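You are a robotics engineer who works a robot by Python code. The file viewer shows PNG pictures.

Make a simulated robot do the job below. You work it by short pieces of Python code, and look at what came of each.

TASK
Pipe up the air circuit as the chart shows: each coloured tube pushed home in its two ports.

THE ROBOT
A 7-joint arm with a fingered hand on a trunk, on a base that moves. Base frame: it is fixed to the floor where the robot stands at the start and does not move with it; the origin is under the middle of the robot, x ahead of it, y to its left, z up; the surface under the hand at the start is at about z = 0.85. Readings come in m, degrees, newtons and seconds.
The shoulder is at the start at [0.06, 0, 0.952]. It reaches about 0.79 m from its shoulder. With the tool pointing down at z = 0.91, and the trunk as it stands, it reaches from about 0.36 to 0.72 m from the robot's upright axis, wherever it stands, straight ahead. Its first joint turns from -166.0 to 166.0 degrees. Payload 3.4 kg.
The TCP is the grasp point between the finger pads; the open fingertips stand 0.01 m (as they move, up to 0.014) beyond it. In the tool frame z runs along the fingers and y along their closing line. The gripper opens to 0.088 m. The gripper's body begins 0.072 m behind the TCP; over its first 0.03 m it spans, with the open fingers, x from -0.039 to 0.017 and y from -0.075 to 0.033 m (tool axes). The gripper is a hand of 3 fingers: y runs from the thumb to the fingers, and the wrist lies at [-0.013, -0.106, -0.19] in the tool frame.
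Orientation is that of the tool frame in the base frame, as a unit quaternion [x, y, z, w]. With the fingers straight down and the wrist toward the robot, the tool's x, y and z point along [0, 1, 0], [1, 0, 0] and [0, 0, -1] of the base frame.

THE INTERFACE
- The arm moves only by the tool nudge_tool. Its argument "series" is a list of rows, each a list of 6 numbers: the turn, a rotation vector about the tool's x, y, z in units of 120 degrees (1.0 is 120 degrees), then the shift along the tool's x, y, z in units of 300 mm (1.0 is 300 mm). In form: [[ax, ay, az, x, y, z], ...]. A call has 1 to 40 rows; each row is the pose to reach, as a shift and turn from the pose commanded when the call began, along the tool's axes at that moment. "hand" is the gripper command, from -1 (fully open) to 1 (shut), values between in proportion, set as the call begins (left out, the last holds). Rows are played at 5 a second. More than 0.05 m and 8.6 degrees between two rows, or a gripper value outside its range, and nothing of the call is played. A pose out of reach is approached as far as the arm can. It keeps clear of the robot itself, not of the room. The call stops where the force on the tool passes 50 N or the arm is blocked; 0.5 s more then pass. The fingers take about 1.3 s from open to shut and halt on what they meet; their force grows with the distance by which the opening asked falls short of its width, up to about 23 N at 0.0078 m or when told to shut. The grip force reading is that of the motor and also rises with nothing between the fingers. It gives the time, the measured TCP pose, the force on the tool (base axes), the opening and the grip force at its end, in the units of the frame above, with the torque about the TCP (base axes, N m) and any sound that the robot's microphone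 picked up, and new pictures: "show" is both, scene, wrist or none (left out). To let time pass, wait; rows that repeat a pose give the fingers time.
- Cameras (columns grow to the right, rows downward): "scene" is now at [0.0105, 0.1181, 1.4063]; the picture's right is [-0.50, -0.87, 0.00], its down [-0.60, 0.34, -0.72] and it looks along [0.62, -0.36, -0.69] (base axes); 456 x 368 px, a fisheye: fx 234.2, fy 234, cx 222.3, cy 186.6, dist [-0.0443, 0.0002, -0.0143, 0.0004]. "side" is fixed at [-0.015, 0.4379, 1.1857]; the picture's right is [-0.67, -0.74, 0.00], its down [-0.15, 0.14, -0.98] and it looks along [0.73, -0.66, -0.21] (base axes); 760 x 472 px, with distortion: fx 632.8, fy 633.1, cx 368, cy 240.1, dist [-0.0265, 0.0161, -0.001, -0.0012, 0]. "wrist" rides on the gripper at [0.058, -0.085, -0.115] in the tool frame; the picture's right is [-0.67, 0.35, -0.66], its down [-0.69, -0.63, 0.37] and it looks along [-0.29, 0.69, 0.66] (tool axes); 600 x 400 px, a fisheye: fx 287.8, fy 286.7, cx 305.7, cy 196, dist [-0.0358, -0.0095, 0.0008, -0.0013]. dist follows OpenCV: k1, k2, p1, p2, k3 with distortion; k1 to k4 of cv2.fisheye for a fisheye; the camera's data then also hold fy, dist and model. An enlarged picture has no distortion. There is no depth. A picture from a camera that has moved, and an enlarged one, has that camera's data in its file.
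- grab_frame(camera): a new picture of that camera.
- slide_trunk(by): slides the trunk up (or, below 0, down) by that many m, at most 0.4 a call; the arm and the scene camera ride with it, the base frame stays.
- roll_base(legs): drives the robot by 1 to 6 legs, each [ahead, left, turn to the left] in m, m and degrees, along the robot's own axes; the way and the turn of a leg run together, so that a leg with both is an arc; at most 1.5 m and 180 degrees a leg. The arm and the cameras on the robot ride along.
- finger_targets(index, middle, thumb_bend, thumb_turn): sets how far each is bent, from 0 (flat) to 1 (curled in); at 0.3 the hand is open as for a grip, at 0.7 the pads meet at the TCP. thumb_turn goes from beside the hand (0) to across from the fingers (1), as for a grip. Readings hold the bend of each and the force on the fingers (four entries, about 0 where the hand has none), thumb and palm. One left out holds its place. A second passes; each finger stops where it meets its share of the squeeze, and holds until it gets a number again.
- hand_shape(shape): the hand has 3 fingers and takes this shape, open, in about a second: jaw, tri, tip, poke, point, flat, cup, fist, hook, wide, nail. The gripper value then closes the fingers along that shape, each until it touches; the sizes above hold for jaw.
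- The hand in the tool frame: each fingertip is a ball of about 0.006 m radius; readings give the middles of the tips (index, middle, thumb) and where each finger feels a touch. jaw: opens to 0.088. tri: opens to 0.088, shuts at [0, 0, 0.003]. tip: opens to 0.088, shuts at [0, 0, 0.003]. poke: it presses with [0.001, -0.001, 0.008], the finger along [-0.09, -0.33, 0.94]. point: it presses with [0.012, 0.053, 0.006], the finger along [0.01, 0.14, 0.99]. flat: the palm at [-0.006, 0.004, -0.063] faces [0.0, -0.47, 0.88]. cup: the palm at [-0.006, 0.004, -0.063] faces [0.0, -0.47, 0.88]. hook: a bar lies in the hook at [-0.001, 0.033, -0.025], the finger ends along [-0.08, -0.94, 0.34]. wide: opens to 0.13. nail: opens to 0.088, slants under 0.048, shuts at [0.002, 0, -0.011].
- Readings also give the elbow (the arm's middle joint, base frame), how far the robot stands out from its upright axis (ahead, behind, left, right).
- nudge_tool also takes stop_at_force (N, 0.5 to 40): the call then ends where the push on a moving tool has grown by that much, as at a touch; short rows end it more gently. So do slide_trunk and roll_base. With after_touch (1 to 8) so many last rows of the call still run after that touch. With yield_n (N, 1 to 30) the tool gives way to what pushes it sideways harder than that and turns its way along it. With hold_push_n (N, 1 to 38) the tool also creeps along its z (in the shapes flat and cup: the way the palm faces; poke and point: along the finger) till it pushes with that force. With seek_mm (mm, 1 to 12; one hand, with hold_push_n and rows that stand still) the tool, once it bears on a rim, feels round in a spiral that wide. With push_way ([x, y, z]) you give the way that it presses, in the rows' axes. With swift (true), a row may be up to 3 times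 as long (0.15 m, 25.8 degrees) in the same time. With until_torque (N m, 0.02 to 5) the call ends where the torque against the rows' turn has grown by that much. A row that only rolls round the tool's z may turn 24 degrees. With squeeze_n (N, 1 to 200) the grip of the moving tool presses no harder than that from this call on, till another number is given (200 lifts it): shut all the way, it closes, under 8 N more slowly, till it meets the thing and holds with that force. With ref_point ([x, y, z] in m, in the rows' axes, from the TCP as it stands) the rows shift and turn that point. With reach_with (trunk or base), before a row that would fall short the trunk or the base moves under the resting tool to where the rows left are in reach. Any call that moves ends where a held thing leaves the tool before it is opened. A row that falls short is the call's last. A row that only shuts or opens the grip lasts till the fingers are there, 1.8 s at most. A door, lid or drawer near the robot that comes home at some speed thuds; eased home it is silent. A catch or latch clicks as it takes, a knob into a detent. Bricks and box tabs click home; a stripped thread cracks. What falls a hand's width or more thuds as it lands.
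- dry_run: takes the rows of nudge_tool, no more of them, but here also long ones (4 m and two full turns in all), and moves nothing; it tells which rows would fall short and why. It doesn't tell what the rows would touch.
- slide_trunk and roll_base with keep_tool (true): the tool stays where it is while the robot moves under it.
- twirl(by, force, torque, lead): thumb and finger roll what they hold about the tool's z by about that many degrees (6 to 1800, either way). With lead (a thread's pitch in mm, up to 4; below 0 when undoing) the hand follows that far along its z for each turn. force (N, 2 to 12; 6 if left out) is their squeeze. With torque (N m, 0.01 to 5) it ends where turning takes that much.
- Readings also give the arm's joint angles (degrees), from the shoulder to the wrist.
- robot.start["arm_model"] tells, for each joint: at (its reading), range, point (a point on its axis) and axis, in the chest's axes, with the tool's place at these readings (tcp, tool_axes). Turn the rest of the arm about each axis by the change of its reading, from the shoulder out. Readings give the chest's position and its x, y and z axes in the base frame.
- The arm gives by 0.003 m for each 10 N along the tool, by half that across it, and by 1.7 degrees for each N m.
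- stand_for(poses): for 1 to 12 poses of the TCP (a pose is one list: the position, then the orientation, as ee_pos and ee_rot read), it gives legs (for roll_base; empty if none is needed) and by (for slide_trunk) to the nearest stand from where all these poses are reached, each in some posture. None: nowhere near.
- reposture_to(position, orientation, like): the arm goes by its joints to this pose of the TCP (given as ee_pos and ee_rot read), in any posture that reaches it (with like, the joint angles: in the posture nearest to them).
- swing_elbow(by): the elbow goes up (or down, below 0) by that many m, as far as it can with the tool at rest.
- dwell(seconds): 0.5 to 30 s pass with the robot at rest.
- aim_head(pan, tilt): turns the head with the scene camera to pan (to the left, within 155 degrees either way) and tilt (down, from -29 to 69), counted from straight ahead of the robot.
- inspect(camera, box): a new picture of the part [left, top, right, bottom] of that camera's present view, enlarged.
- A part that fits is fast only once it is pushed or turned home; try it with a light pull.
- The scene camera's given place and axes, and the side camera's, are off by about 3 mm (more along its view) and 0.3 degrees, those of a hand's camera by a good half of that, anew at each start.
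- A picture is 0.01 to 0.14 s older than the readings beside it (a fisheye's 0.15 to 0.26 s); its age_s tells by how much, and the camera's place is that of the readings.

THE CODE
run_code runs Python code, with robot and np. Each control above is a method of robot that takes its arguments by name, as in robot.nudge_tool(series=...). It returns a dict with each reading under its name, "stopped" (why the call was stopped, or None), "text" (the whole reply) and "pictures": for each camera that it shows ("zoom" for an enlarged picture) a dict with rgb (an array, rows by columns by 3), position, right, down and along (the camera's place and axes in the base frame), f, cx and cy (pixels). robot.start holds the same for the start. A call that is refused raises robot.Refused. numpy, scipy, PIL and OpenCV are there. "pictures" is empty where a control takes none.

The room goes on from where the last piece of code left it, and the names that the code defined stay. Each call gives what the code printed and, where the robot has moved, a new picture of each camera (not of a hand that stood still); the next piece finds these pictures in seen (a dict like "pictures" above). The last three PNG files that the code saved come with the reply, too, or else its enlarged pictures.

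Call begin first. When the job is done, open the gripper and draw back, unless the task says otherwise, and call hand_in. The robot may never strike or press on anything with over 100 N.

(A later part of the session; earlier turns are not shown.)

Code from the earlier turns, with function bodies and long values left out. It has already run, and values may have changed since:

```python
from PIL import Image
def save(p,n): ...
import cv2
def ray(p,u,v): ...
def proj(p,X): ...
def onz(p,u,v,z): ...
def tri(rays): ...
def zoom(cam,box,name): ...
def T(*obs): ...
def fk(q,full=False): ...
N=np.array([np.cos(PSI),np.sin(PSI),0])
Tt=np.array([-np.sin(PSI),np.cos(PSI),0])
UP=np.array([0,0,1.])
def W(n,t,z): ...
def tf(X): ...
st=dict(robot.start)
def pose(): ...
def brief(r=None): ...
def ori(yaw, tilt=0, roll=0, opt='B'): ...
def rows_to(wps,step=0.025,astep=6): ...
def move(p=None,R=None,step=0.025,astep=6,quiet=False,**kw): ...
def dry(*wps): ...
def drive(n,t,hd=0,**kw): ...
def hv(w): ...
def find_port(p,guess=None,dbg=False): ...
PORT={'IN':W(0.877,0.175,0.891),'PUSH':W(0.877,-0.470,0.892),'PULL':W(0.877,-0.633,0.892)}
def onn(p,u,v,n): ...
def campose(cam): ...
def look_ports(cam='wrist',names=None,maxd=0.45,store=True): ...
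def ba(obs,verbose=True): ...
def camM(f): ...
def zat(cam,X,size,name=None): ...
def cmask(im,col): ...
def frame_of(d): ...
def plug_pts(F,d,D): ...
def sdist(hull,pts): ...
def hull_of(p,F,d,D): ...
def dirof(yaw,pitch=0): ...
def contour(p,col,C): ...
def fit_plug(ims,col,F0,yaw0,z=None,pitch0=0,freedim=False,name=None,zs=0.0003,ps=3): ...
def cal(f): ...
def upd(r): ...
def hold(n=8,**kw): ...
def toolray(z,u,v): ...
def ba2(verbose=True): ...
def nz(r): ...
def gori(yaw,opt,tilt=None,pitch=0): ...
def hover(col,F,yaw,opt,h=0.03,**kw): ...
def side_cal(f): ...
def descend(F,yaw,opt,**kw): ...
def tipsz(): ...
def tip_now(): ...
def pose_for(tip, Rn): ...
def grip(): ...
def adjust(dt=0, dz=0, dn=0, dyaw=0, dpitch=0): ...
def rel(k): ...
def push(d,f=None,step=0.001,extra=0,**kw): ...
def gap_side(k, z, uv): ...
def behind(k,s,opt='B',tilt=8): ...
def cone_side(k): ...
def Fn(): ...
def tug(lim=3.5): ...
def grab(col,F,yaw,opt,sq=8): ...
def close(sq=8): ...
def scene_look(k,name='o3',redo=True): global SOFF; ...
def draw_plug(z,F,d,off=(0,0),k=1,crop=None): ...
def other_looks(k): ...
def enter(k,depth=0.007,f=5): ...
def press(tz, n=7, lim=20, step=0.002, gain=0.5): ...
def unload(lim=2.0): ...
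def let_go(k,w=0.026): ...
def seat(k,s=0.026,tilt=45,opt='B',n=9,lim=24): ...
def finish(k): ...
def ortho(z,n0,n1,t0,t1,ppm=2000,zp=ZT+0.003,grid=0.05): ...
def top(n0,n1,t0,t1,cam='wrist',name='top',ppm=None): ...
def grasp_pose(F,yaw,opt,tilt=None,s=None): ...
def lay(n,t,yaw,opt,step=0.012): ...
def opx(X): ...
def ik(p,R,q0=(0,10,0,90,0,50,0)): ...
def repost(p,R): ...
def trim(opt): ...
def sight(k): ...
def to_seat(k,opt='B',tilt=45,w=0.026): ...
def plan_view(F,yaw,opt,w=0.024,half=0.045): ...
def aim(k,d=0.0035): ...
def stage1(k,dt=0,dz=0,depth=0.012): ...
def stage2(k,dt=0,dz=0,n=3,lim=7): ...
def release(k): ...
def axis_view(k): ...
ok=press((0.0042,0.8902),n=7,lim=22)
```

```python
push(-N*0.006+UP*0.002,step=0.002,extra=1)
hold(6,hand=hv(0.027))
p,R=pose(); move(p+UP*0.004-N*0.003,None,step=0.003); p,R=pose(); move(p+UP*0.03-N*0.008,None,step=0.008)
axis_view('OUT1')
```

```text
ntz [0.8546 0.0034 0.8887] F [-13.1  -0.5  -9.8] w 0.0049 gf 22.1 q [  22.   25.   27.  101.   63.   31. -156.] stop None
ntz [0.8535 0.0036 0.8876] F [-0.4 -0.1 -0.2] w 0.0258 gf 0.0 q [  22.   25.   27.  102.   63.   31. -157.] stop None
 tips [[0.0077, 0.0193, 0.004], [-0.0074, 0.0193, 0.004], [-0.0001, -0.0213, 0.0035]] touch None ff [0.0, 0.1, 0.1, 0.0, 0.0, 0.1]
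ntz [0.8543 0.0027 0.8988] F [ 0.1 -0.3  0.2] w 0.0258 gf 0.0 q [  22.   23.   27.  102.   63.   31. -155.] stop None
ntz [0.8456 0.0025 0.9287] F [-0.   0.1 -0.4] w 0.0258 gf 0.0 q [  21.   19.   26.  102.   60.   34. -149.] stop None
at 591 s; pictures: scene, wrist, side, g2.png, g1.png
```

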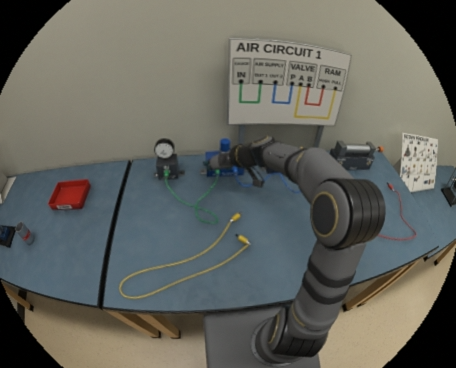

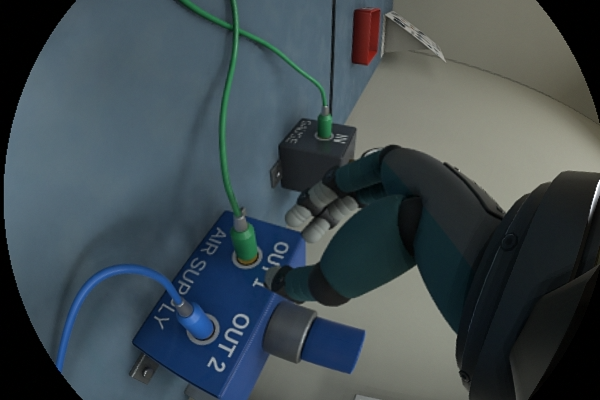

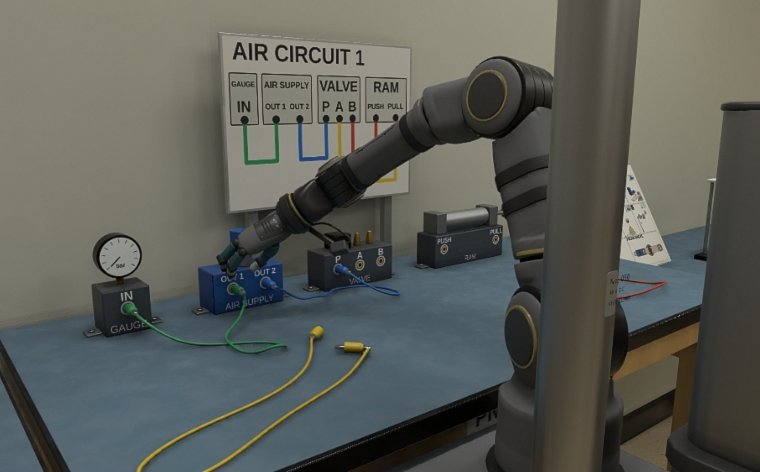

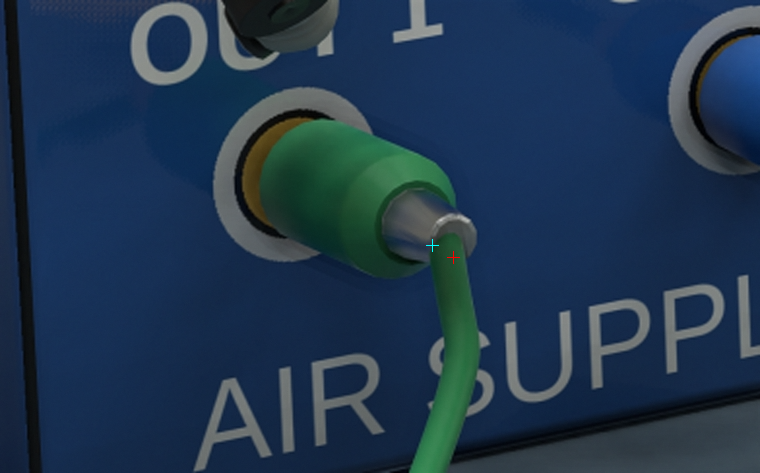

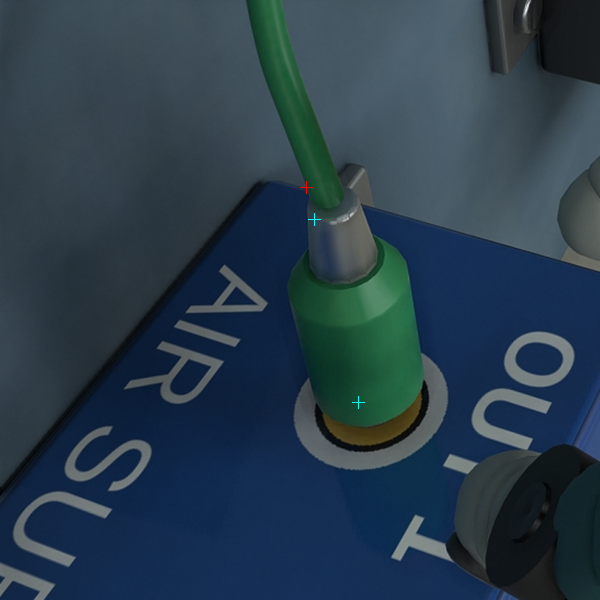

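```python
def seat(k,s=0.023,tilt=45,opt='B',n=9,lim=21,dt=0,dz=0):
    p,R=behind(k,s,opt=opt,tilt=tilt); p=p+Tt*dt/1000+UP*dz/1000
    move(p+UP*0.02-N*0.004,R,step=0.008,quiet=True); move(p,R,step=0.004,stop_at_force=3)
    if st['stopped']: return None
    if np.linalg.norm(pose()[0]-p)>0.0014: move(p,R)
    hold(8,hand=1,squeeze_n=22)
    ok=press(tf(p)[1:],n=n,lim=lim); grip(); print('snap',ok); return ok
ok=seat('OUT1',s=0.0215,dt=-0.5)
if ok: finish('OUT1')
else: axis_view('OUT1')
```

```text
ntz [0.8545 0.0068 0.8893] F [0.7 0.3 0. ] w 0.0258 gf 0.1 q [  22.   25.   28.  101.   64.   30. -156.] stop None
ntz [0.8552 0.007  0.8928] F [-0.3 -0.4  0.6] w 0.0258 gf 0.0 q [  21.   25.   28.  101.   63.   30. -155.] stop None
ntz [0.8552 0.0066 0.8911] F [-2.3 -0.1  0.2] w 0.007 gf 22.0 q [  21.   25.   28.  101.   63.   30. -156.] stop None
 tips [[0.0056, 0.0077, 0.0035], [-0.0085, 0.0111, 0.0024], [0.0003, -0.0094, 0.0008]] touch [[0.0046, 0.0064, 0.0001], [-0.0072, 0.0081, 0.003], [-0.0009, -0.0066, 0.001]] ff [12.2, 12.9, 0.0, 0.0, 19.3, 0.0]
ntz [0.8562 0.0055 0.8923] F [-5.6 -0.6 -0.5] w 0.0064 gf 21.5 q [  21.   25.   27.  101.   62.   30. -155.] stop None
ntz [0.8559 0.0069 0.8915] F [-9.9 -0.  -0.8] w 0.007 gf 22.0 q [  21.   25.   27.  101.   62.   30. -155.] stop None
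ntz [0.8561 0.0071 0.8913] F [-14.1  -1.6  -4.3] w 0.0069 gf 22.3 q [  21.   25.   27.  100.   62.   30. -154.] stop None
ntz [0.8581 0.0072 0.89  ] F [-15.9  -0.3  -3. ] w 0.0078 gf 22.3 q [  21.   26.   27.  100.   62.   30. -154.] stop None
ntz [0.8584 0.0075 0.8902] F [-15.5   2.7  -4.3] w 0.0084 gf 22.3 q [  21.   26.   27.  100.   61.   30. -154.] stop None
ntz [0.86   0.0088 0.89  ] F [-20.3   3.4  -6.6] w 0.0083 gf 22.0 q [  20.   26.   27.   99.   61.   31. -153.] stop None
ntz [0.8604 0.0088 0.8917] F [-18.7   3.8  -4.2] w 0.0084 gf 21.9 q [  20.   26.   26.   98.   60.   31. -153.] stop None
ntz [0.8633 0.0082 0.8923] F [-22.3   5.1  -5.4] w 0.0088 gf 22.0 q [  20.   27.   26.   98.   60.   31. -152.] stop None
 w 0.0088 tips [[0.0026, 0.009, 0.0038], [-0.0072, 0.0092, 0.002], [0.0067, -0.0093, 0.0014]] touch [[0.0008, 0.0071, 0.0034], [-0.0051, 0.0069, 0.0045], [0.0056, -0.0074, -0.0008]] ff [19.5, 11.3, 0.1, 0.1, 21.2, 0.0]
snap False
at 605 s; pictures: scene, wrist, side, g2.png, g1.png
```

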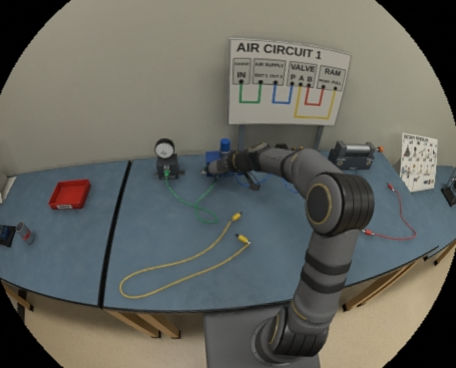

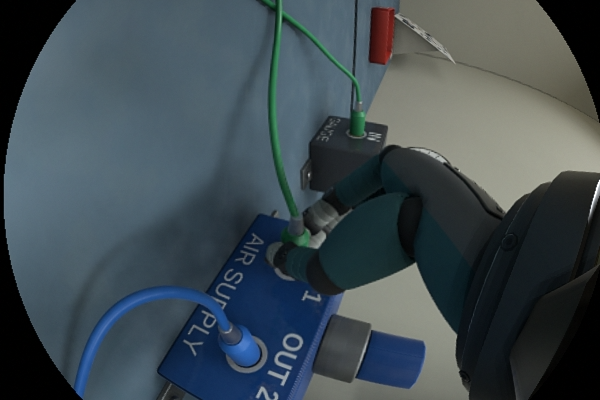

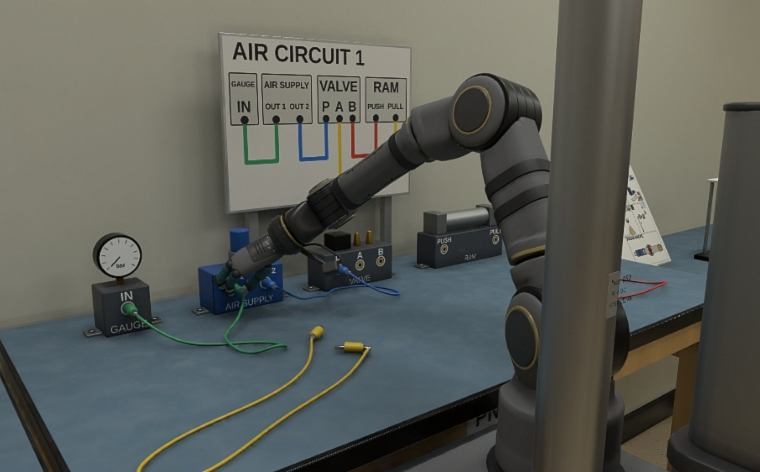

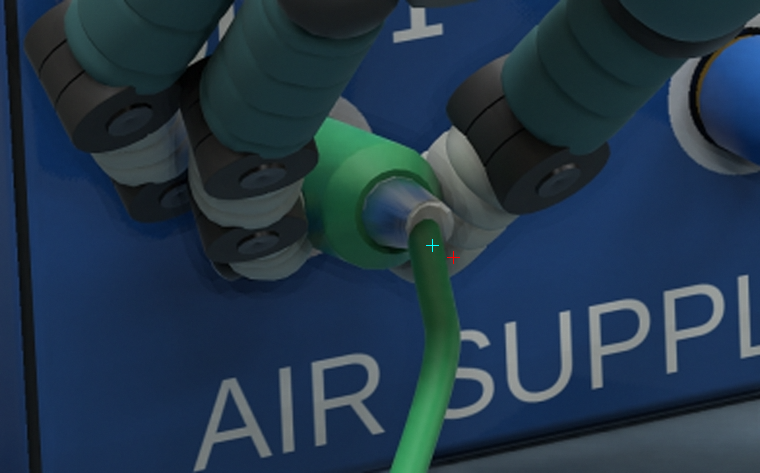

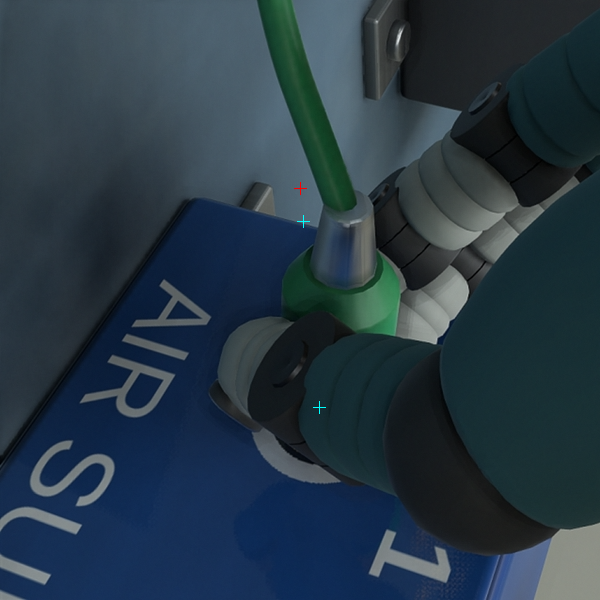

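```python
def relieve(n=4,want=15):
    for i in range(n):
        f=tf(st['contact_force']); v=W(np.clip((want+f[0])*0.0003,-0.002,0.002),np.clip(f[1]*0.00025,-0.0015,0.0015),np.clip(f[2]*0.0003,-0.0015,0.0015))
        r=push(v,extra=1)
        if 'snap' in r['text']: return True
    return False
ok=relieve(4,want=18); grip(); print(ok); axis_view('OUT1')
```

```text
ntz [0.8634 0.0083 0.892 ] F [-18.    4.8  -1.1] w 0.009 gf 21.9 q [  20.   27.   26.   98.   60.   31. -153.] stop None
ntz [0.8636 0.0087 0.8919] F [-19.5   1.   -0.9] w 0.009 gf 22.2 q [  20.   27.   27.   98.   60.   31. -153.] stop None
ntz [0.8636 0.0087 0.8918] F [-17.6   2.    0.2] w 0.009 gf 21.7 q [  20.   27.   27.   98.   60.   31. -154.] stop None
ntz [0.8636 0.0087 0.8918] F [-17.5   2.   -1.6] w 0.009 gf 22.6 q [  20.   27.   27.   98.   60.   31. -154.] stop None
 w 0.009 tips [[0.0026, 0.009, 0.0038], [-0.0077, 0.009, 0.001], [0.0067, -0.0093, 0.0014]] touch [[0.0009, 0.0059, 0.0029], [-0.0057, 0.0063, 0.0036], [0.0056, -0.0069, -0.0002]] ff [17.0, 12.2, 0.0, 0.0, 21.7, 0.0]
False
at 608 s; pictures: scene, wrist, side, g2.png, g1.png
```

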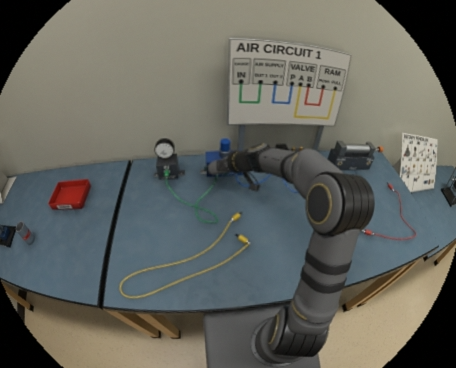

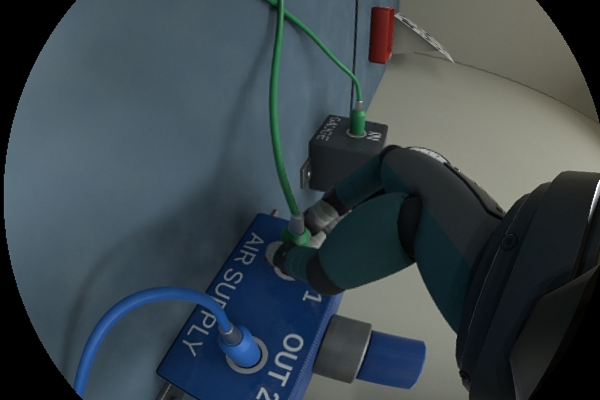

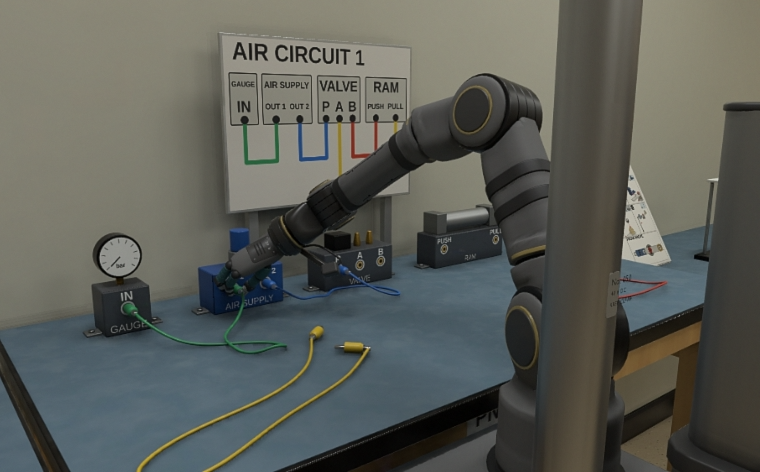

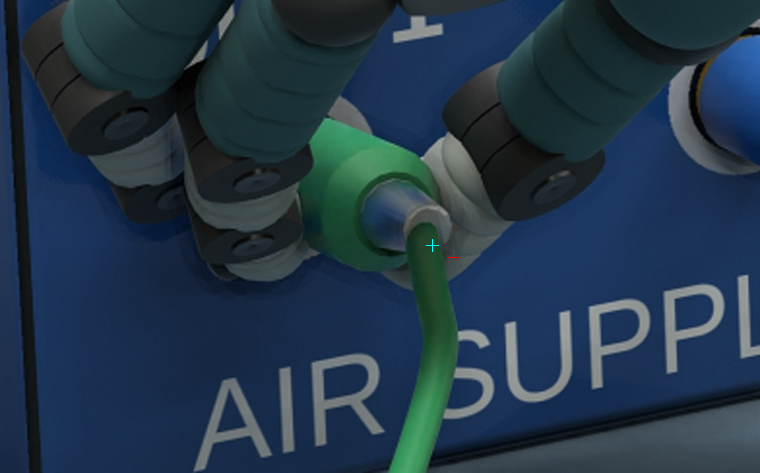

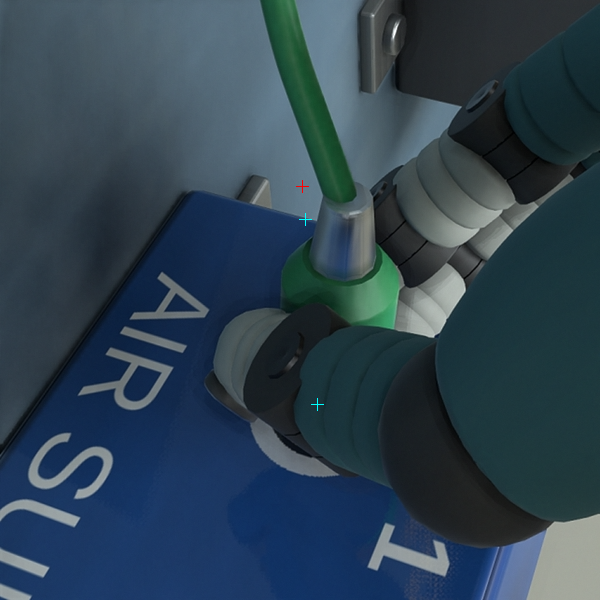

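```python
push(-N*0.004,step=0.002,extra=1)
hold(6,hand=hv(0.027))
p,R=pose(); move(p+UP*0.004-N*0.004,None,step=0.003); p,R=pose(); move(p+UP*0.03-N*0.012,None,step=0.008)
axis_view('OUT1')
z=Z_=zat('side',PORT['OUT1']-N*0.015-Tt*0.03,0.14,'g0')
```

```text
ntz [0.863  0.0089 0.8922] F [-10.5   3.1  -0.4] w 0.0086 gf 22.2 q [  21.   26.   27.   99.   61.   30. -154.] stop None
ntz [0.8626 0.0094 0.8917] F [-0.3 -0.   0. ] w 0.026 gf 0.1 q [  21.   26.   27.   99.   61.   30. -154.] stop None
 tips [[0.007, 0.0203, 0.004], [-0.0075, 0.0197, 0.0041], [0.0001, -0.021, 0.0039]] touch None ff [0.1, 0.0, 0.0, 0.0, 0.1, 0.0]
ntz [0.8617 0.0058 0.896 ] F [ 1.  -0.1  0.4] w 0.026 gf 0.1 q [  21.   25.   27.   99.   61.   30. -154.] stop None
ntz [0.8487 0.0054 0.9252] F [-0.1 -0.5 -0.3] w 0.026 gf 0.2 q [  21.   20.   26.  101.   59.   33. -149.] stop None
at 614 s; pictures: scene, wrist, side, g2.png, g1.png, g0.png
```

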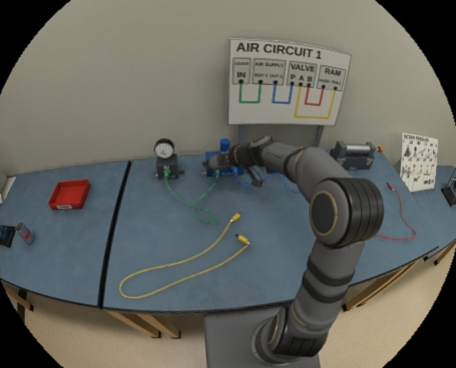

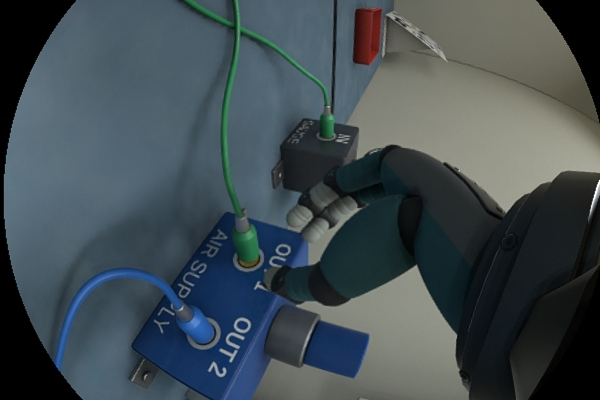

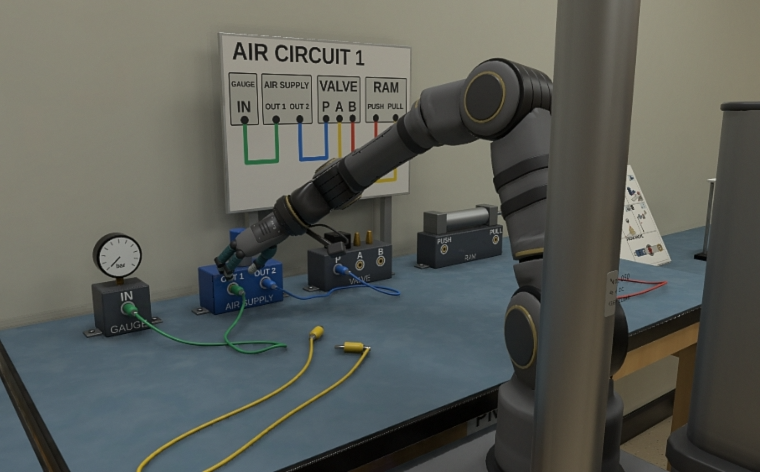

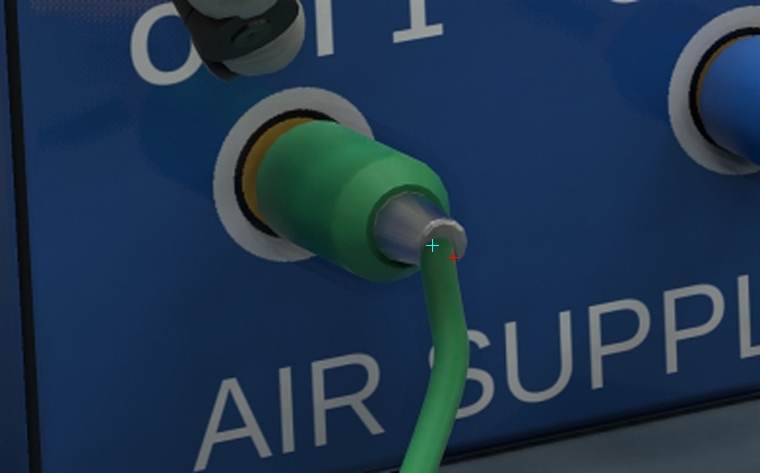

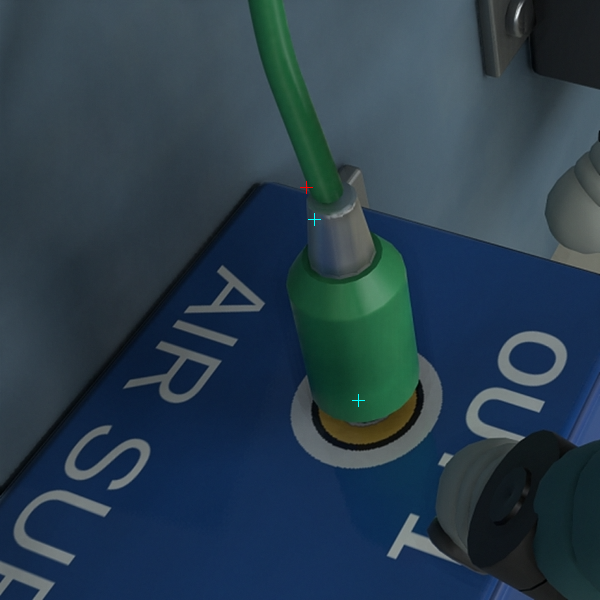

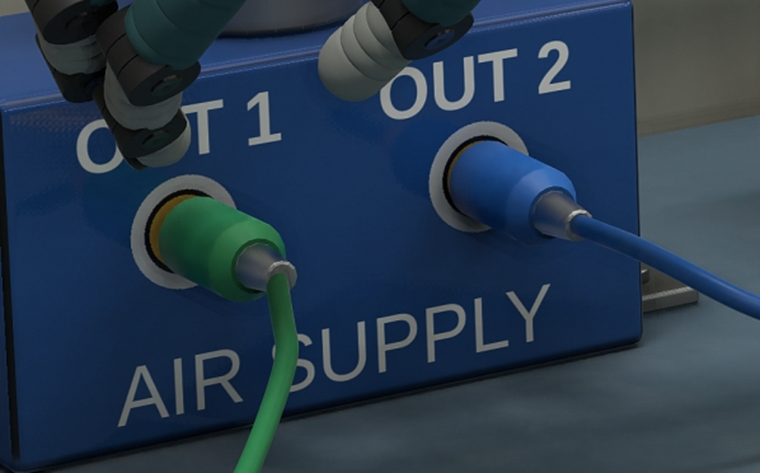

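```python
def tripod(k,s,dt=0,dz=0,tilt=50,opt='B',roll=0):
    R=ori(0,tilt,roll=roll,opt=opt); p=PORT[k]-N*s-R@np.array([0,-0.0005,0.003])+Tt*dt/1000+UP*dz/1000
    move(p+UP*0.02-N*0.004,R,step=0.008,quiet=True); move(p,R,step=0.004,stop_at_force=3)
    if not st['stopped'] and np.linalg.norm(pose()[0]-p)>0.0014: move(p,R)
    return p
def local_axis(k,s=0.0395):
    # wrist view with the port's axis drawn from the port as seen, and the grip's centre
    z=zat('wrist',PORT[k]-N*0.025,0.07); im=z['rgb'].copy(); p,R=pose()
    for ss,c in ((0,(0,255,255)),(s,(255,0,0))):
        u=proj(z,PORT[k]-N*ss); cv2.drawMarker(im,(int(u[0]),int(u[1])),c,cv2.MARKER_CROSS,12)
    Image.fromarray(im).save('g1.png'); u0=proj(z,PORT[k]-N*s)
    print(' wrist px per mm t',(proj(z,PORT[k]-N*s+Tt*0.001)-u0).round(1),'z',(proj(z,PORT[k]-N*s+UP*0.001)-u0).round(1),'n',(proj(z,PORT[k]-N*(s-0.001))-u0).round(1),'axis px',u0.round())
    z=side_cal(zat('side',PORT[k]-N*0.02,0.09)); im=z['rgb'].copy(); u0=proj(z,PORT[k]-N*s)
    cv2.drawMarker(im,(int(u0[0]),int(u0[1])),(255,0,0),cv2.MARKER_CROSS,12); Image.fromarray(im).save('g2.png')
    print(' side px per mm t',(proj(z,PORT[k]-N*s+Tt*0.001)-u0).round(1),'z',(proj(z,PORT[k]-N*s+UP*0.001)-u0).round(1),'n',(proj(z,PORT[k]-N*(s-0.001))-u0).round(1),'axis px',u0.round())
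p0=tripod('OUT1',0.025,dt=-0.8,dz=1.2)
hold(8,hand=1,squeeze_n=22); local_axis('OUT1')
```

```text
ntz [0.8492 0.0068 0.8941] F [ 0.4  0.  -0.1] w 0.026 gf 0.1 q [  26.   23.   32.  106.   75.   27. -171.] stop None
ntz [0.8508 0.0059 0.8916] F [0.3 0.1 0.8] w 0.026 gf 0.0 q [  26.   23.   32.  106.   75.   27. -171.] stop None
ntz [0.8511 0.0063 0.8914] F [-0.9  1.   0.1] w 0.0077 gf 16.1 q [  26.   24.   32.  106.   75.   27. -171.] stop None
 tips [[0.0062, 0.0103, 0.0028], [-0.0072, 0.0106, 0.003], [0.0004, -0.0106, 0.0025]] touch [[0.0064, 0.0067, 0.0036], [-0.0051, 0.0063, 0.0065], [0.0014, -0.0074, 0.002]] ff [7.1, 9.4, 0.0, 0.0, 13.6, 0.0]
 wrist px per mm t [ 3.2 -6. ] z [7.9 2.6] n [-0.4  5.5] axis px [314. 206.]
 side px per mm t [-7.9  1.5] z [-0.4 -8.3] n [-3.9 -2. ] axis px [444. 252.]
at 620 s; pictures: scene, wrist, side, g1.png, g2.png
```

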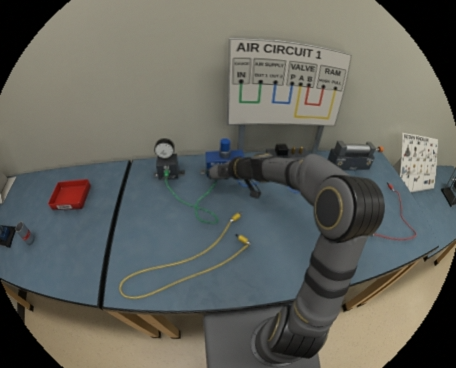

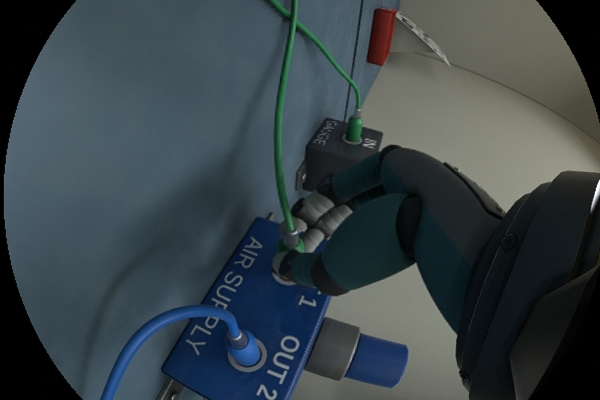

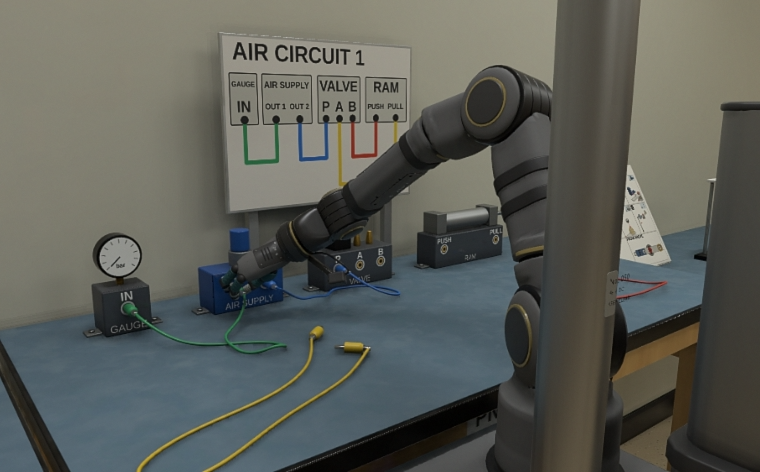

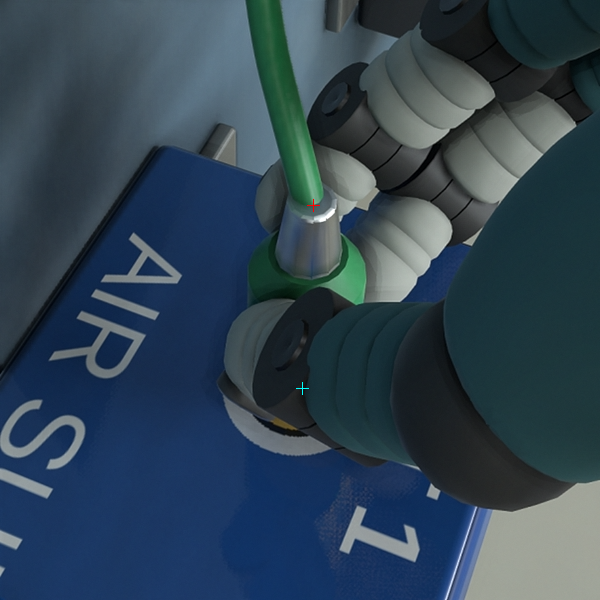

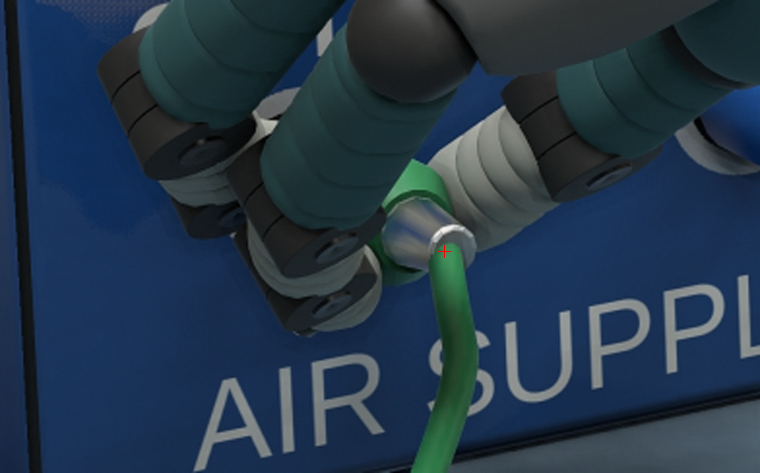

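```python
r=push(0.014,f=24,step=0.001,extra=1); grip(); ok='snap' in r['text']; print(ok)
local_axis('OUT1',0.036)
```

```text
>> heard: snap
ntz [0.8591 0.0065 0.8945] F [-18.8  -1.7   0.8] w 0.0078 gf 22.3 q [  25.   26.   31.  103.   72.   27. -168.] stop None
 w 0.0078 tips [[0.0062, 0.0103, 0.0028], [-0.0075, 0.0104, 0.0043], [0.0018, -0.0106, 0.0021]] touch [[0.0057, 0.0075, 0.0025], [-0.0043, 0.0075, 0.008], [0.0022, -0.0058, 0.002]] ff [12.3, 14.2, 0.0, 0.0, 24.1, 0.1]
True
 wrist px per mm t [ 3.3 -5.7] z [7.7 2.5] n [-0.2  5.6] axis px [314. 227.]
 side px per mm t [-7.9  1.5] z [-0.4 -8.3] n [-3.9 -2. ] axis px [430. 245.]
at 623 s; pictures: scene, wrist, side, g1.png, g2.png
```

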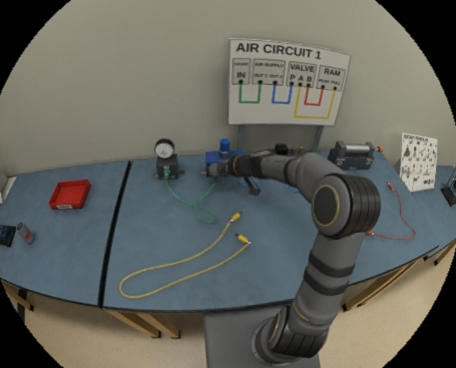

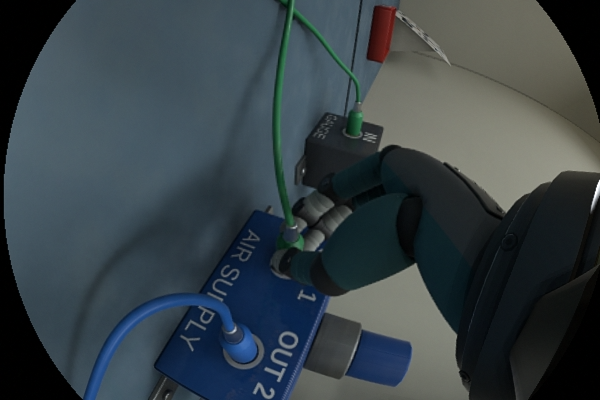

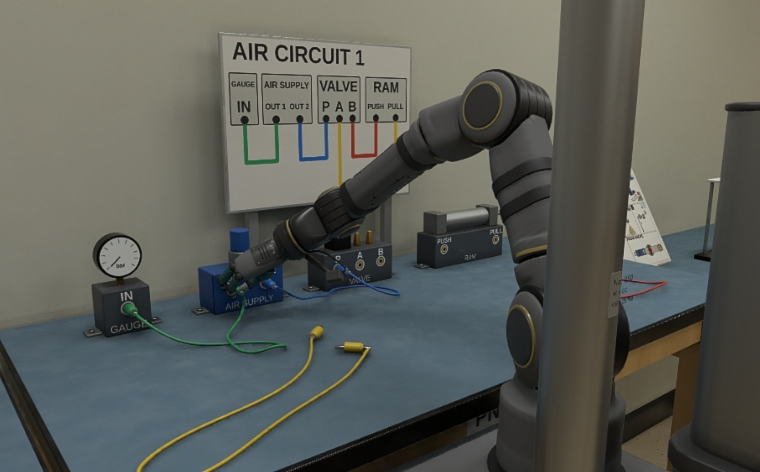

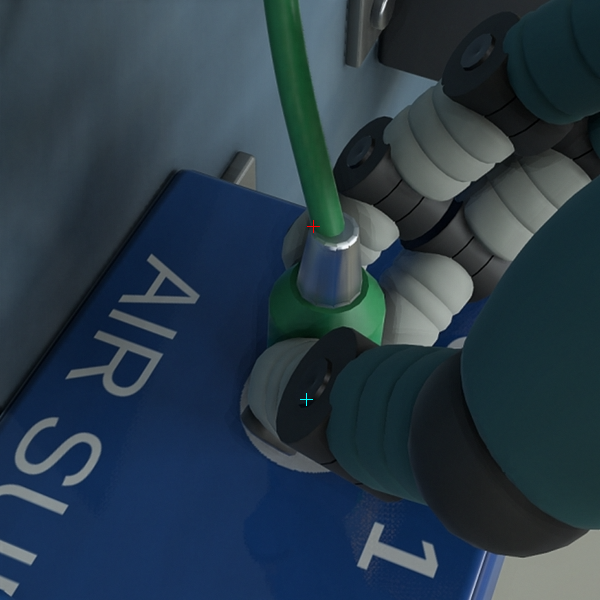

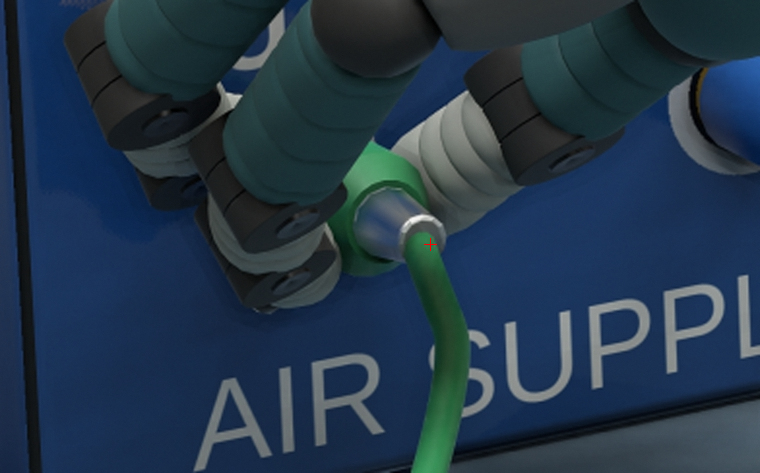

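```python
def finish(k,pull=2.0):
    unload(3.0)
    for i in range(6):
        if Fn()>pull: break
        push(-0.001,extra=1)
    print('pull held',round(Fn(),1))
    hold(6,hand=hv(0.026))
    p,R=pose(); move(p-N*0.003+UP*0.012,None,step=0.004,quiet=True); p,R=pose(); move(p+UP*0.035-N*0.012,None,step=0.01)
    z=zat('side',PORT[k]-N*0.02,0.09,'g2'); zat('wrist',PORT[k]-N*0.02,0.07,'g1')
finish('OUT1')
zat('side',PORT['OUT1']-N*0.015-Tt*0.03,0.14,'g0')
p,R=pose(); R2=ori(0,45,roll=-10); q=PORT['OUT2']-N*0.035+UP*0.04
print(dry((q,R2),(q-UP*0.037+N*0.012,R2),(q-UP*0.037+N*0.022,R2)))
```

```text
ntz [0.8586 0.0063 0.8943] F [-3.8 -0.4  2. ] w 0.0078 gf 22.2 q [  25.   25.   32.  104.   73.   27. -170.] stop None
ntz [0.8588 0.0067 0.8939] F [-2.8  0.9  2.4] w 0.0078 gf 21.6 q [  25.   25.   32.  104.   74.   27. -170.] stop None
ntz [0.8583 0.0064 0.8934] F [0.1 1.6 1.6] w 0.0078 gf 21.9 q [  26.   25.   32.  104.   74.   27. -170.] stop None
ntz [0.8579 0.0047 0.8925] F [2.6 2.2 2. ] w 0.0077 gf 22.1 q [  26.   25.   32.  105.   74.   27. -170.] stop None
pull held 2.6
ntz [0.8582 0.0058 0.8928] F [-0.3 -0.1  1.1] w 0.0277 gf 0.1 q [  26.   25.   32.  105.   74.   27. -170.] stop None
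 tips [[0.0061, 0.0183, 0.0026], [-0.0075, 0.0184, 0.0028], [-0.0003, -0.0207, 0.0019]] touch None ff [0.0, 0.0, 0.0, 0.0, 0.0, 0.0]
ntz [0.8402 0.0073 0.9377] F [ 0.1 -0.4  0.5] w 0.0277 gf 0.1 q [  25.   16.   31.  106.   69.   31. -160.] stop None
every row is in reach
fingertips at the last pose, as now bent (base frame): [[0.858, -0.111, 0.884], [0.868, -0.11, 0.894], [0.859, -0.149, 0.896]]
at 630 s; pictures: scene, wrist, side, g2.png, g1.png, g0.png
```

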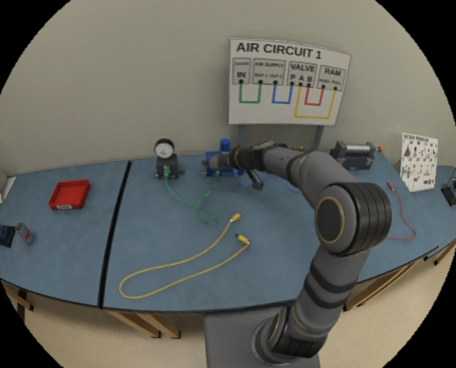

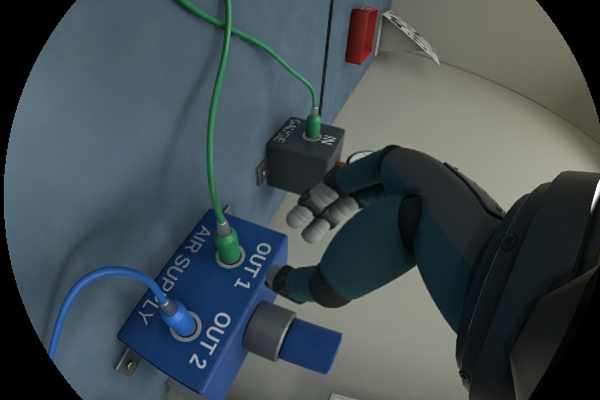

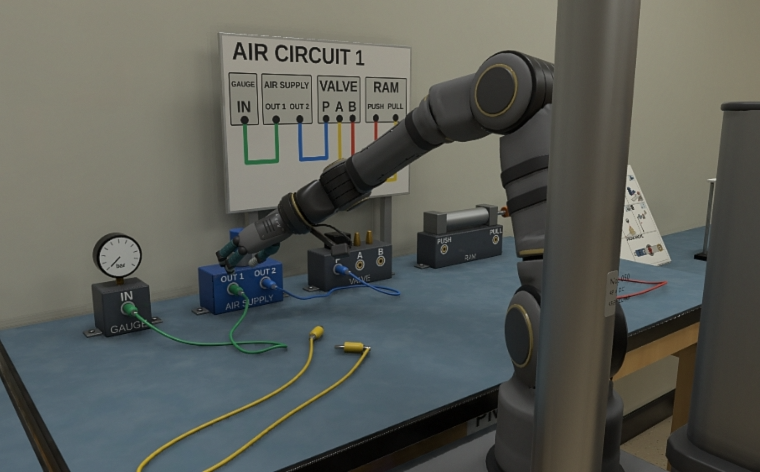

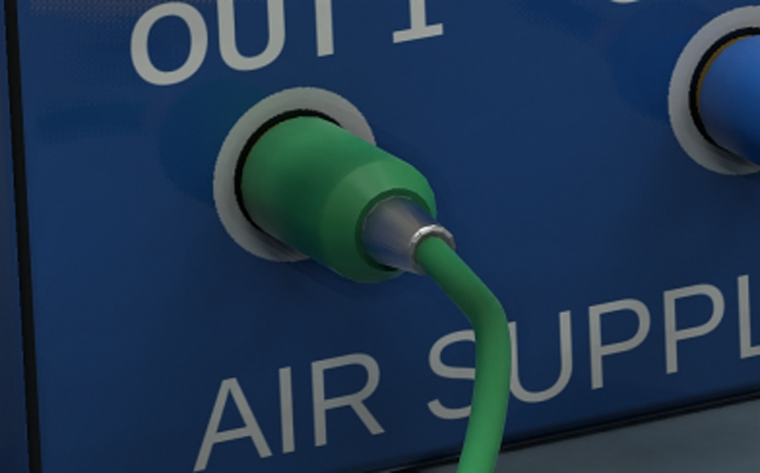

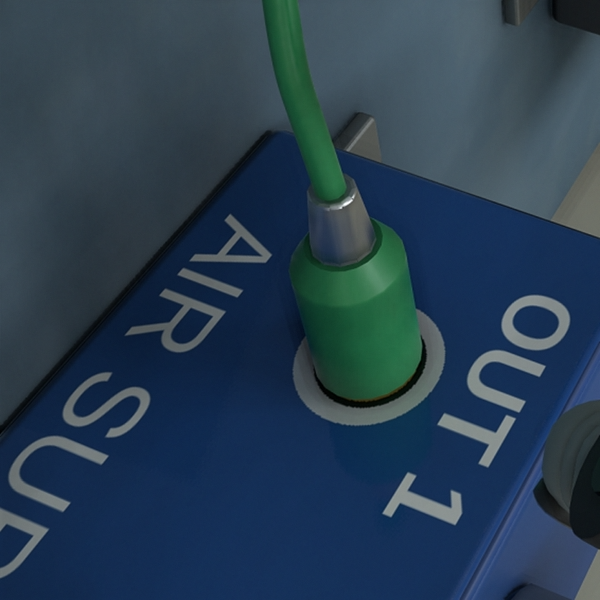

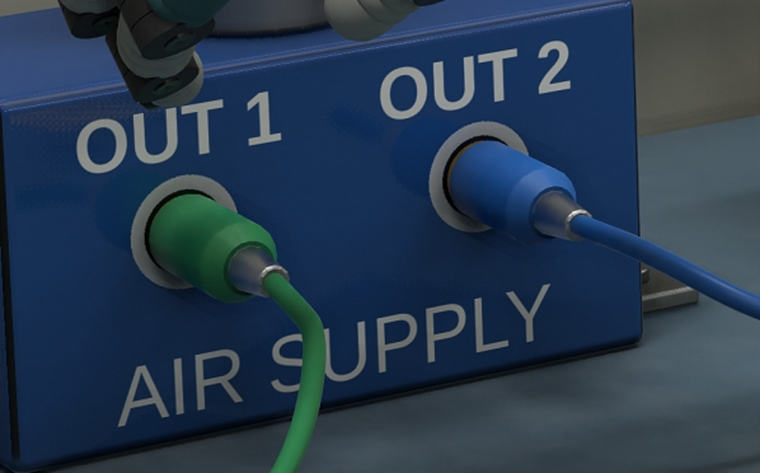

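```python
p,R=pose(); move(p-N*0.025+UP*0.005,None)
drive(0.255,-0.16); brief()
p0=tripod('OUT2',0.0225,dt=-0.3,dz=0.5,tilt=48)
hold(8,hand=1,squeeze_n=22); local_axis('OUT2',0.0368)
```

```text
ntz [0.815  0.0054 0.9441] F [-0.5  0.4 -0.3] w 0.0277 gf 0.1 q [  28.   10.   31.  112.   73.   33. -162.] stop None
base [ 0.2514 -0.1637] -5.2 None
ntz [ 0.8087 -0.0443  0.9437] F [ 0.  -0.2  0.1] w 0.0274 gf 0.0 q [  28.   10.   31.  112.   73.   33. -162.] stop None
ntz [ 0.8536 -0.0528  0.8937] F [0.3 0.3 0.2] w 0.0274 gf 0.0 q [  24.   25.   30.  102.   68.   28. -164.] stop None
ntz [ 0.8548 -0.0552  0.8911] F [-0.6 -0.2  0.5] w 0.0274 gf 0.0 q [  25.   26.   30.  102.   68.   29. -164.] stop None
ntz [ 0.8544 -0.0549  0.8912] F [-1.1  2.1  0.8] w 0.0067 gf 16.6 q [  25.   26.   30.  102.   68.   29. -164.] stop None
 tips [[0.0069, 0.007, 0.0035], [-0.0083, 0.0101, 0.0032], [-0.0008, -0.0105, 0.0014]] touch [[0.0049, 0.003, 0.0026], [-0.0072, 0.0069, 0.0043], [-0.0007, -0.0071, 0.0015]] ff [6.2, 11.1, 0.0, 0.0, 15.4, 0.0]
 wrist px per mm t [ 3.2 -5.9] z [7.8 2.4] n [-0.1  5.6] axis px [310. 219.]
 side px per mm t [-7.6  1.5] z [-0.3 -8.3] n [-4.2 -1.9] axis px [445. 248.]
at 639 s; pictures: scene, wrist, side, g1.png, g2.png
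```

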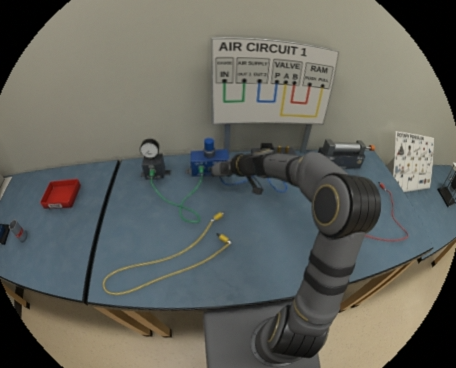

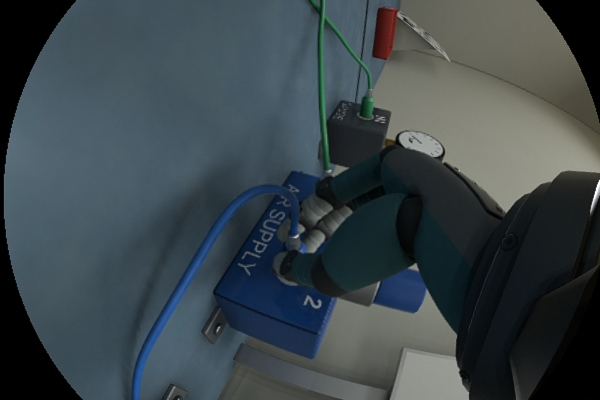

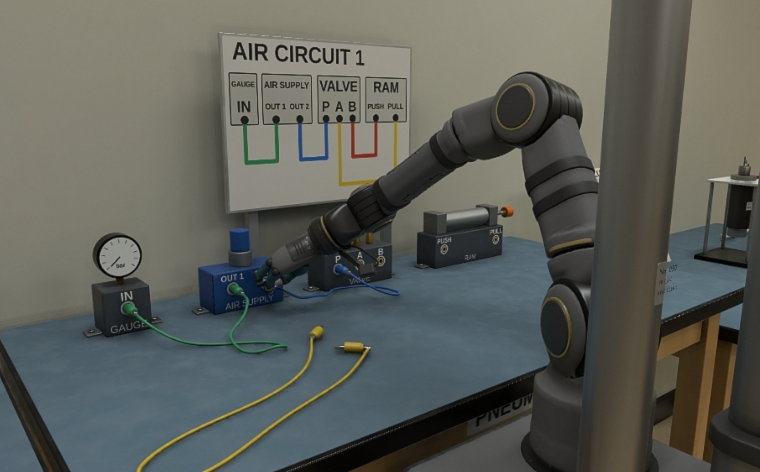

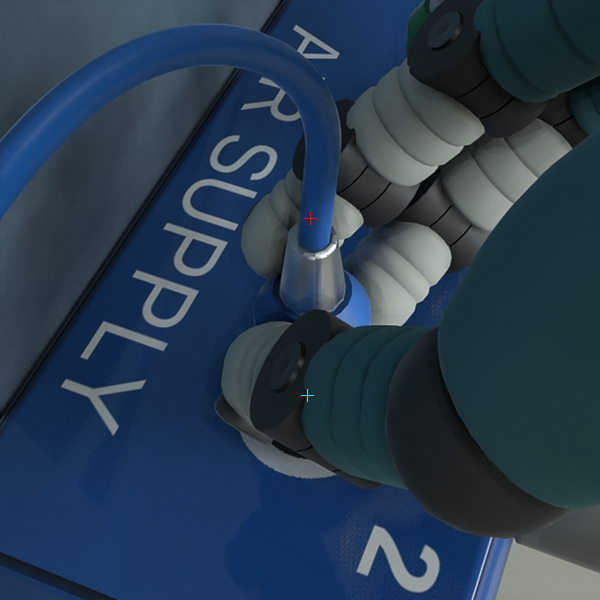

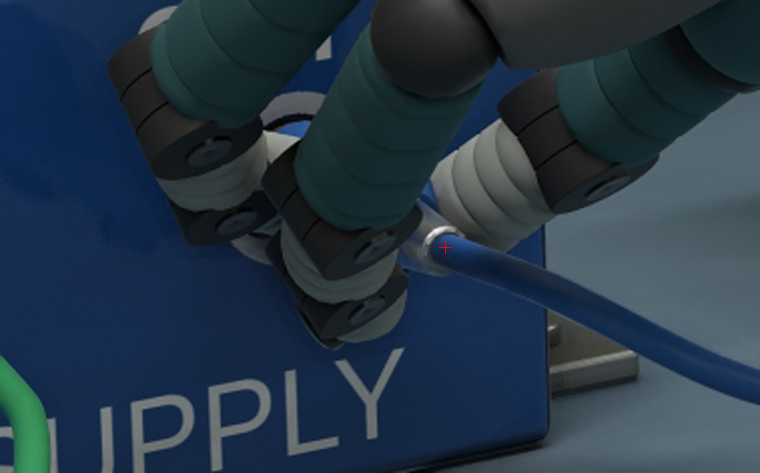

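```python
r=push(0.007,f=18,step=0.001,extra=1); grip()
unload(5.0); hold(6,hand=hv(0.026))
p,R=pose(); move(p-N*0.003+UP*0.012,None,step=0.004,quiet=True); p,R=pose(); move(p+UP*0.035-N*0.025,None,step=0.01)
zat('side',PORT['OUT1']-N*0.015-Tt*0.03,0.14,'g0'); zat('wrist',PORT['OUT2']-N*0.02,0.07,'g1');
```

```text
ntz [ 0.8564 -0.0529  0.892 ] F [-13.4   0.9  -1.2] w 0.0062 gf 21.6 q [  24.   26.   30.  101.   67.   29. -163.] stop None
 w 0.0062 tips [[0.0087, 0.0068, 0.0034], [-0.0048, 0.0101, 0.0037], [0.0019, -0.0102, 0.0022]] touch [[0.0062, 0.0051, 0.0038], [-0.0049, 0.0068, 0.004], [0.002, -0.0065, 0.0019]] ff [16.4, 16.4, 0.1, 0.0, 21.8, 0.0]
ntz [ 0.8556 -0.0534  0.891 ] F [-3.2  2.2  1. ] w 0.0063 gf 21.6 q [  25.   26.   30.  102.   68.   29. -164.] stop None
ntz [ 0.8556 -0.0533  0.8908] F [0.1 0.6 0. ] w 0.0255 gf 0.1 q [  25.   26.   30.  102.   68.   28. -164.] stop None
 tips [[0.0079, 0.0192, 0.0039], [-0.0069, 0.0189, 0.0032], [0.0005, -0.0196, 0.0017]] touch None ff [0.1, 0.0, 0.0, 0.0, 0.1, 0.0]
ntz [ 0.829  -0.0536  0.9366] F [-0.   0.1  0.4] w 0.0255 gf 0.1 q [  26.   15.   30.  106.   66.   33. -157.] stop None
at 648 s; pictures: scene, wrist, side, g0.png, g1.png
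```

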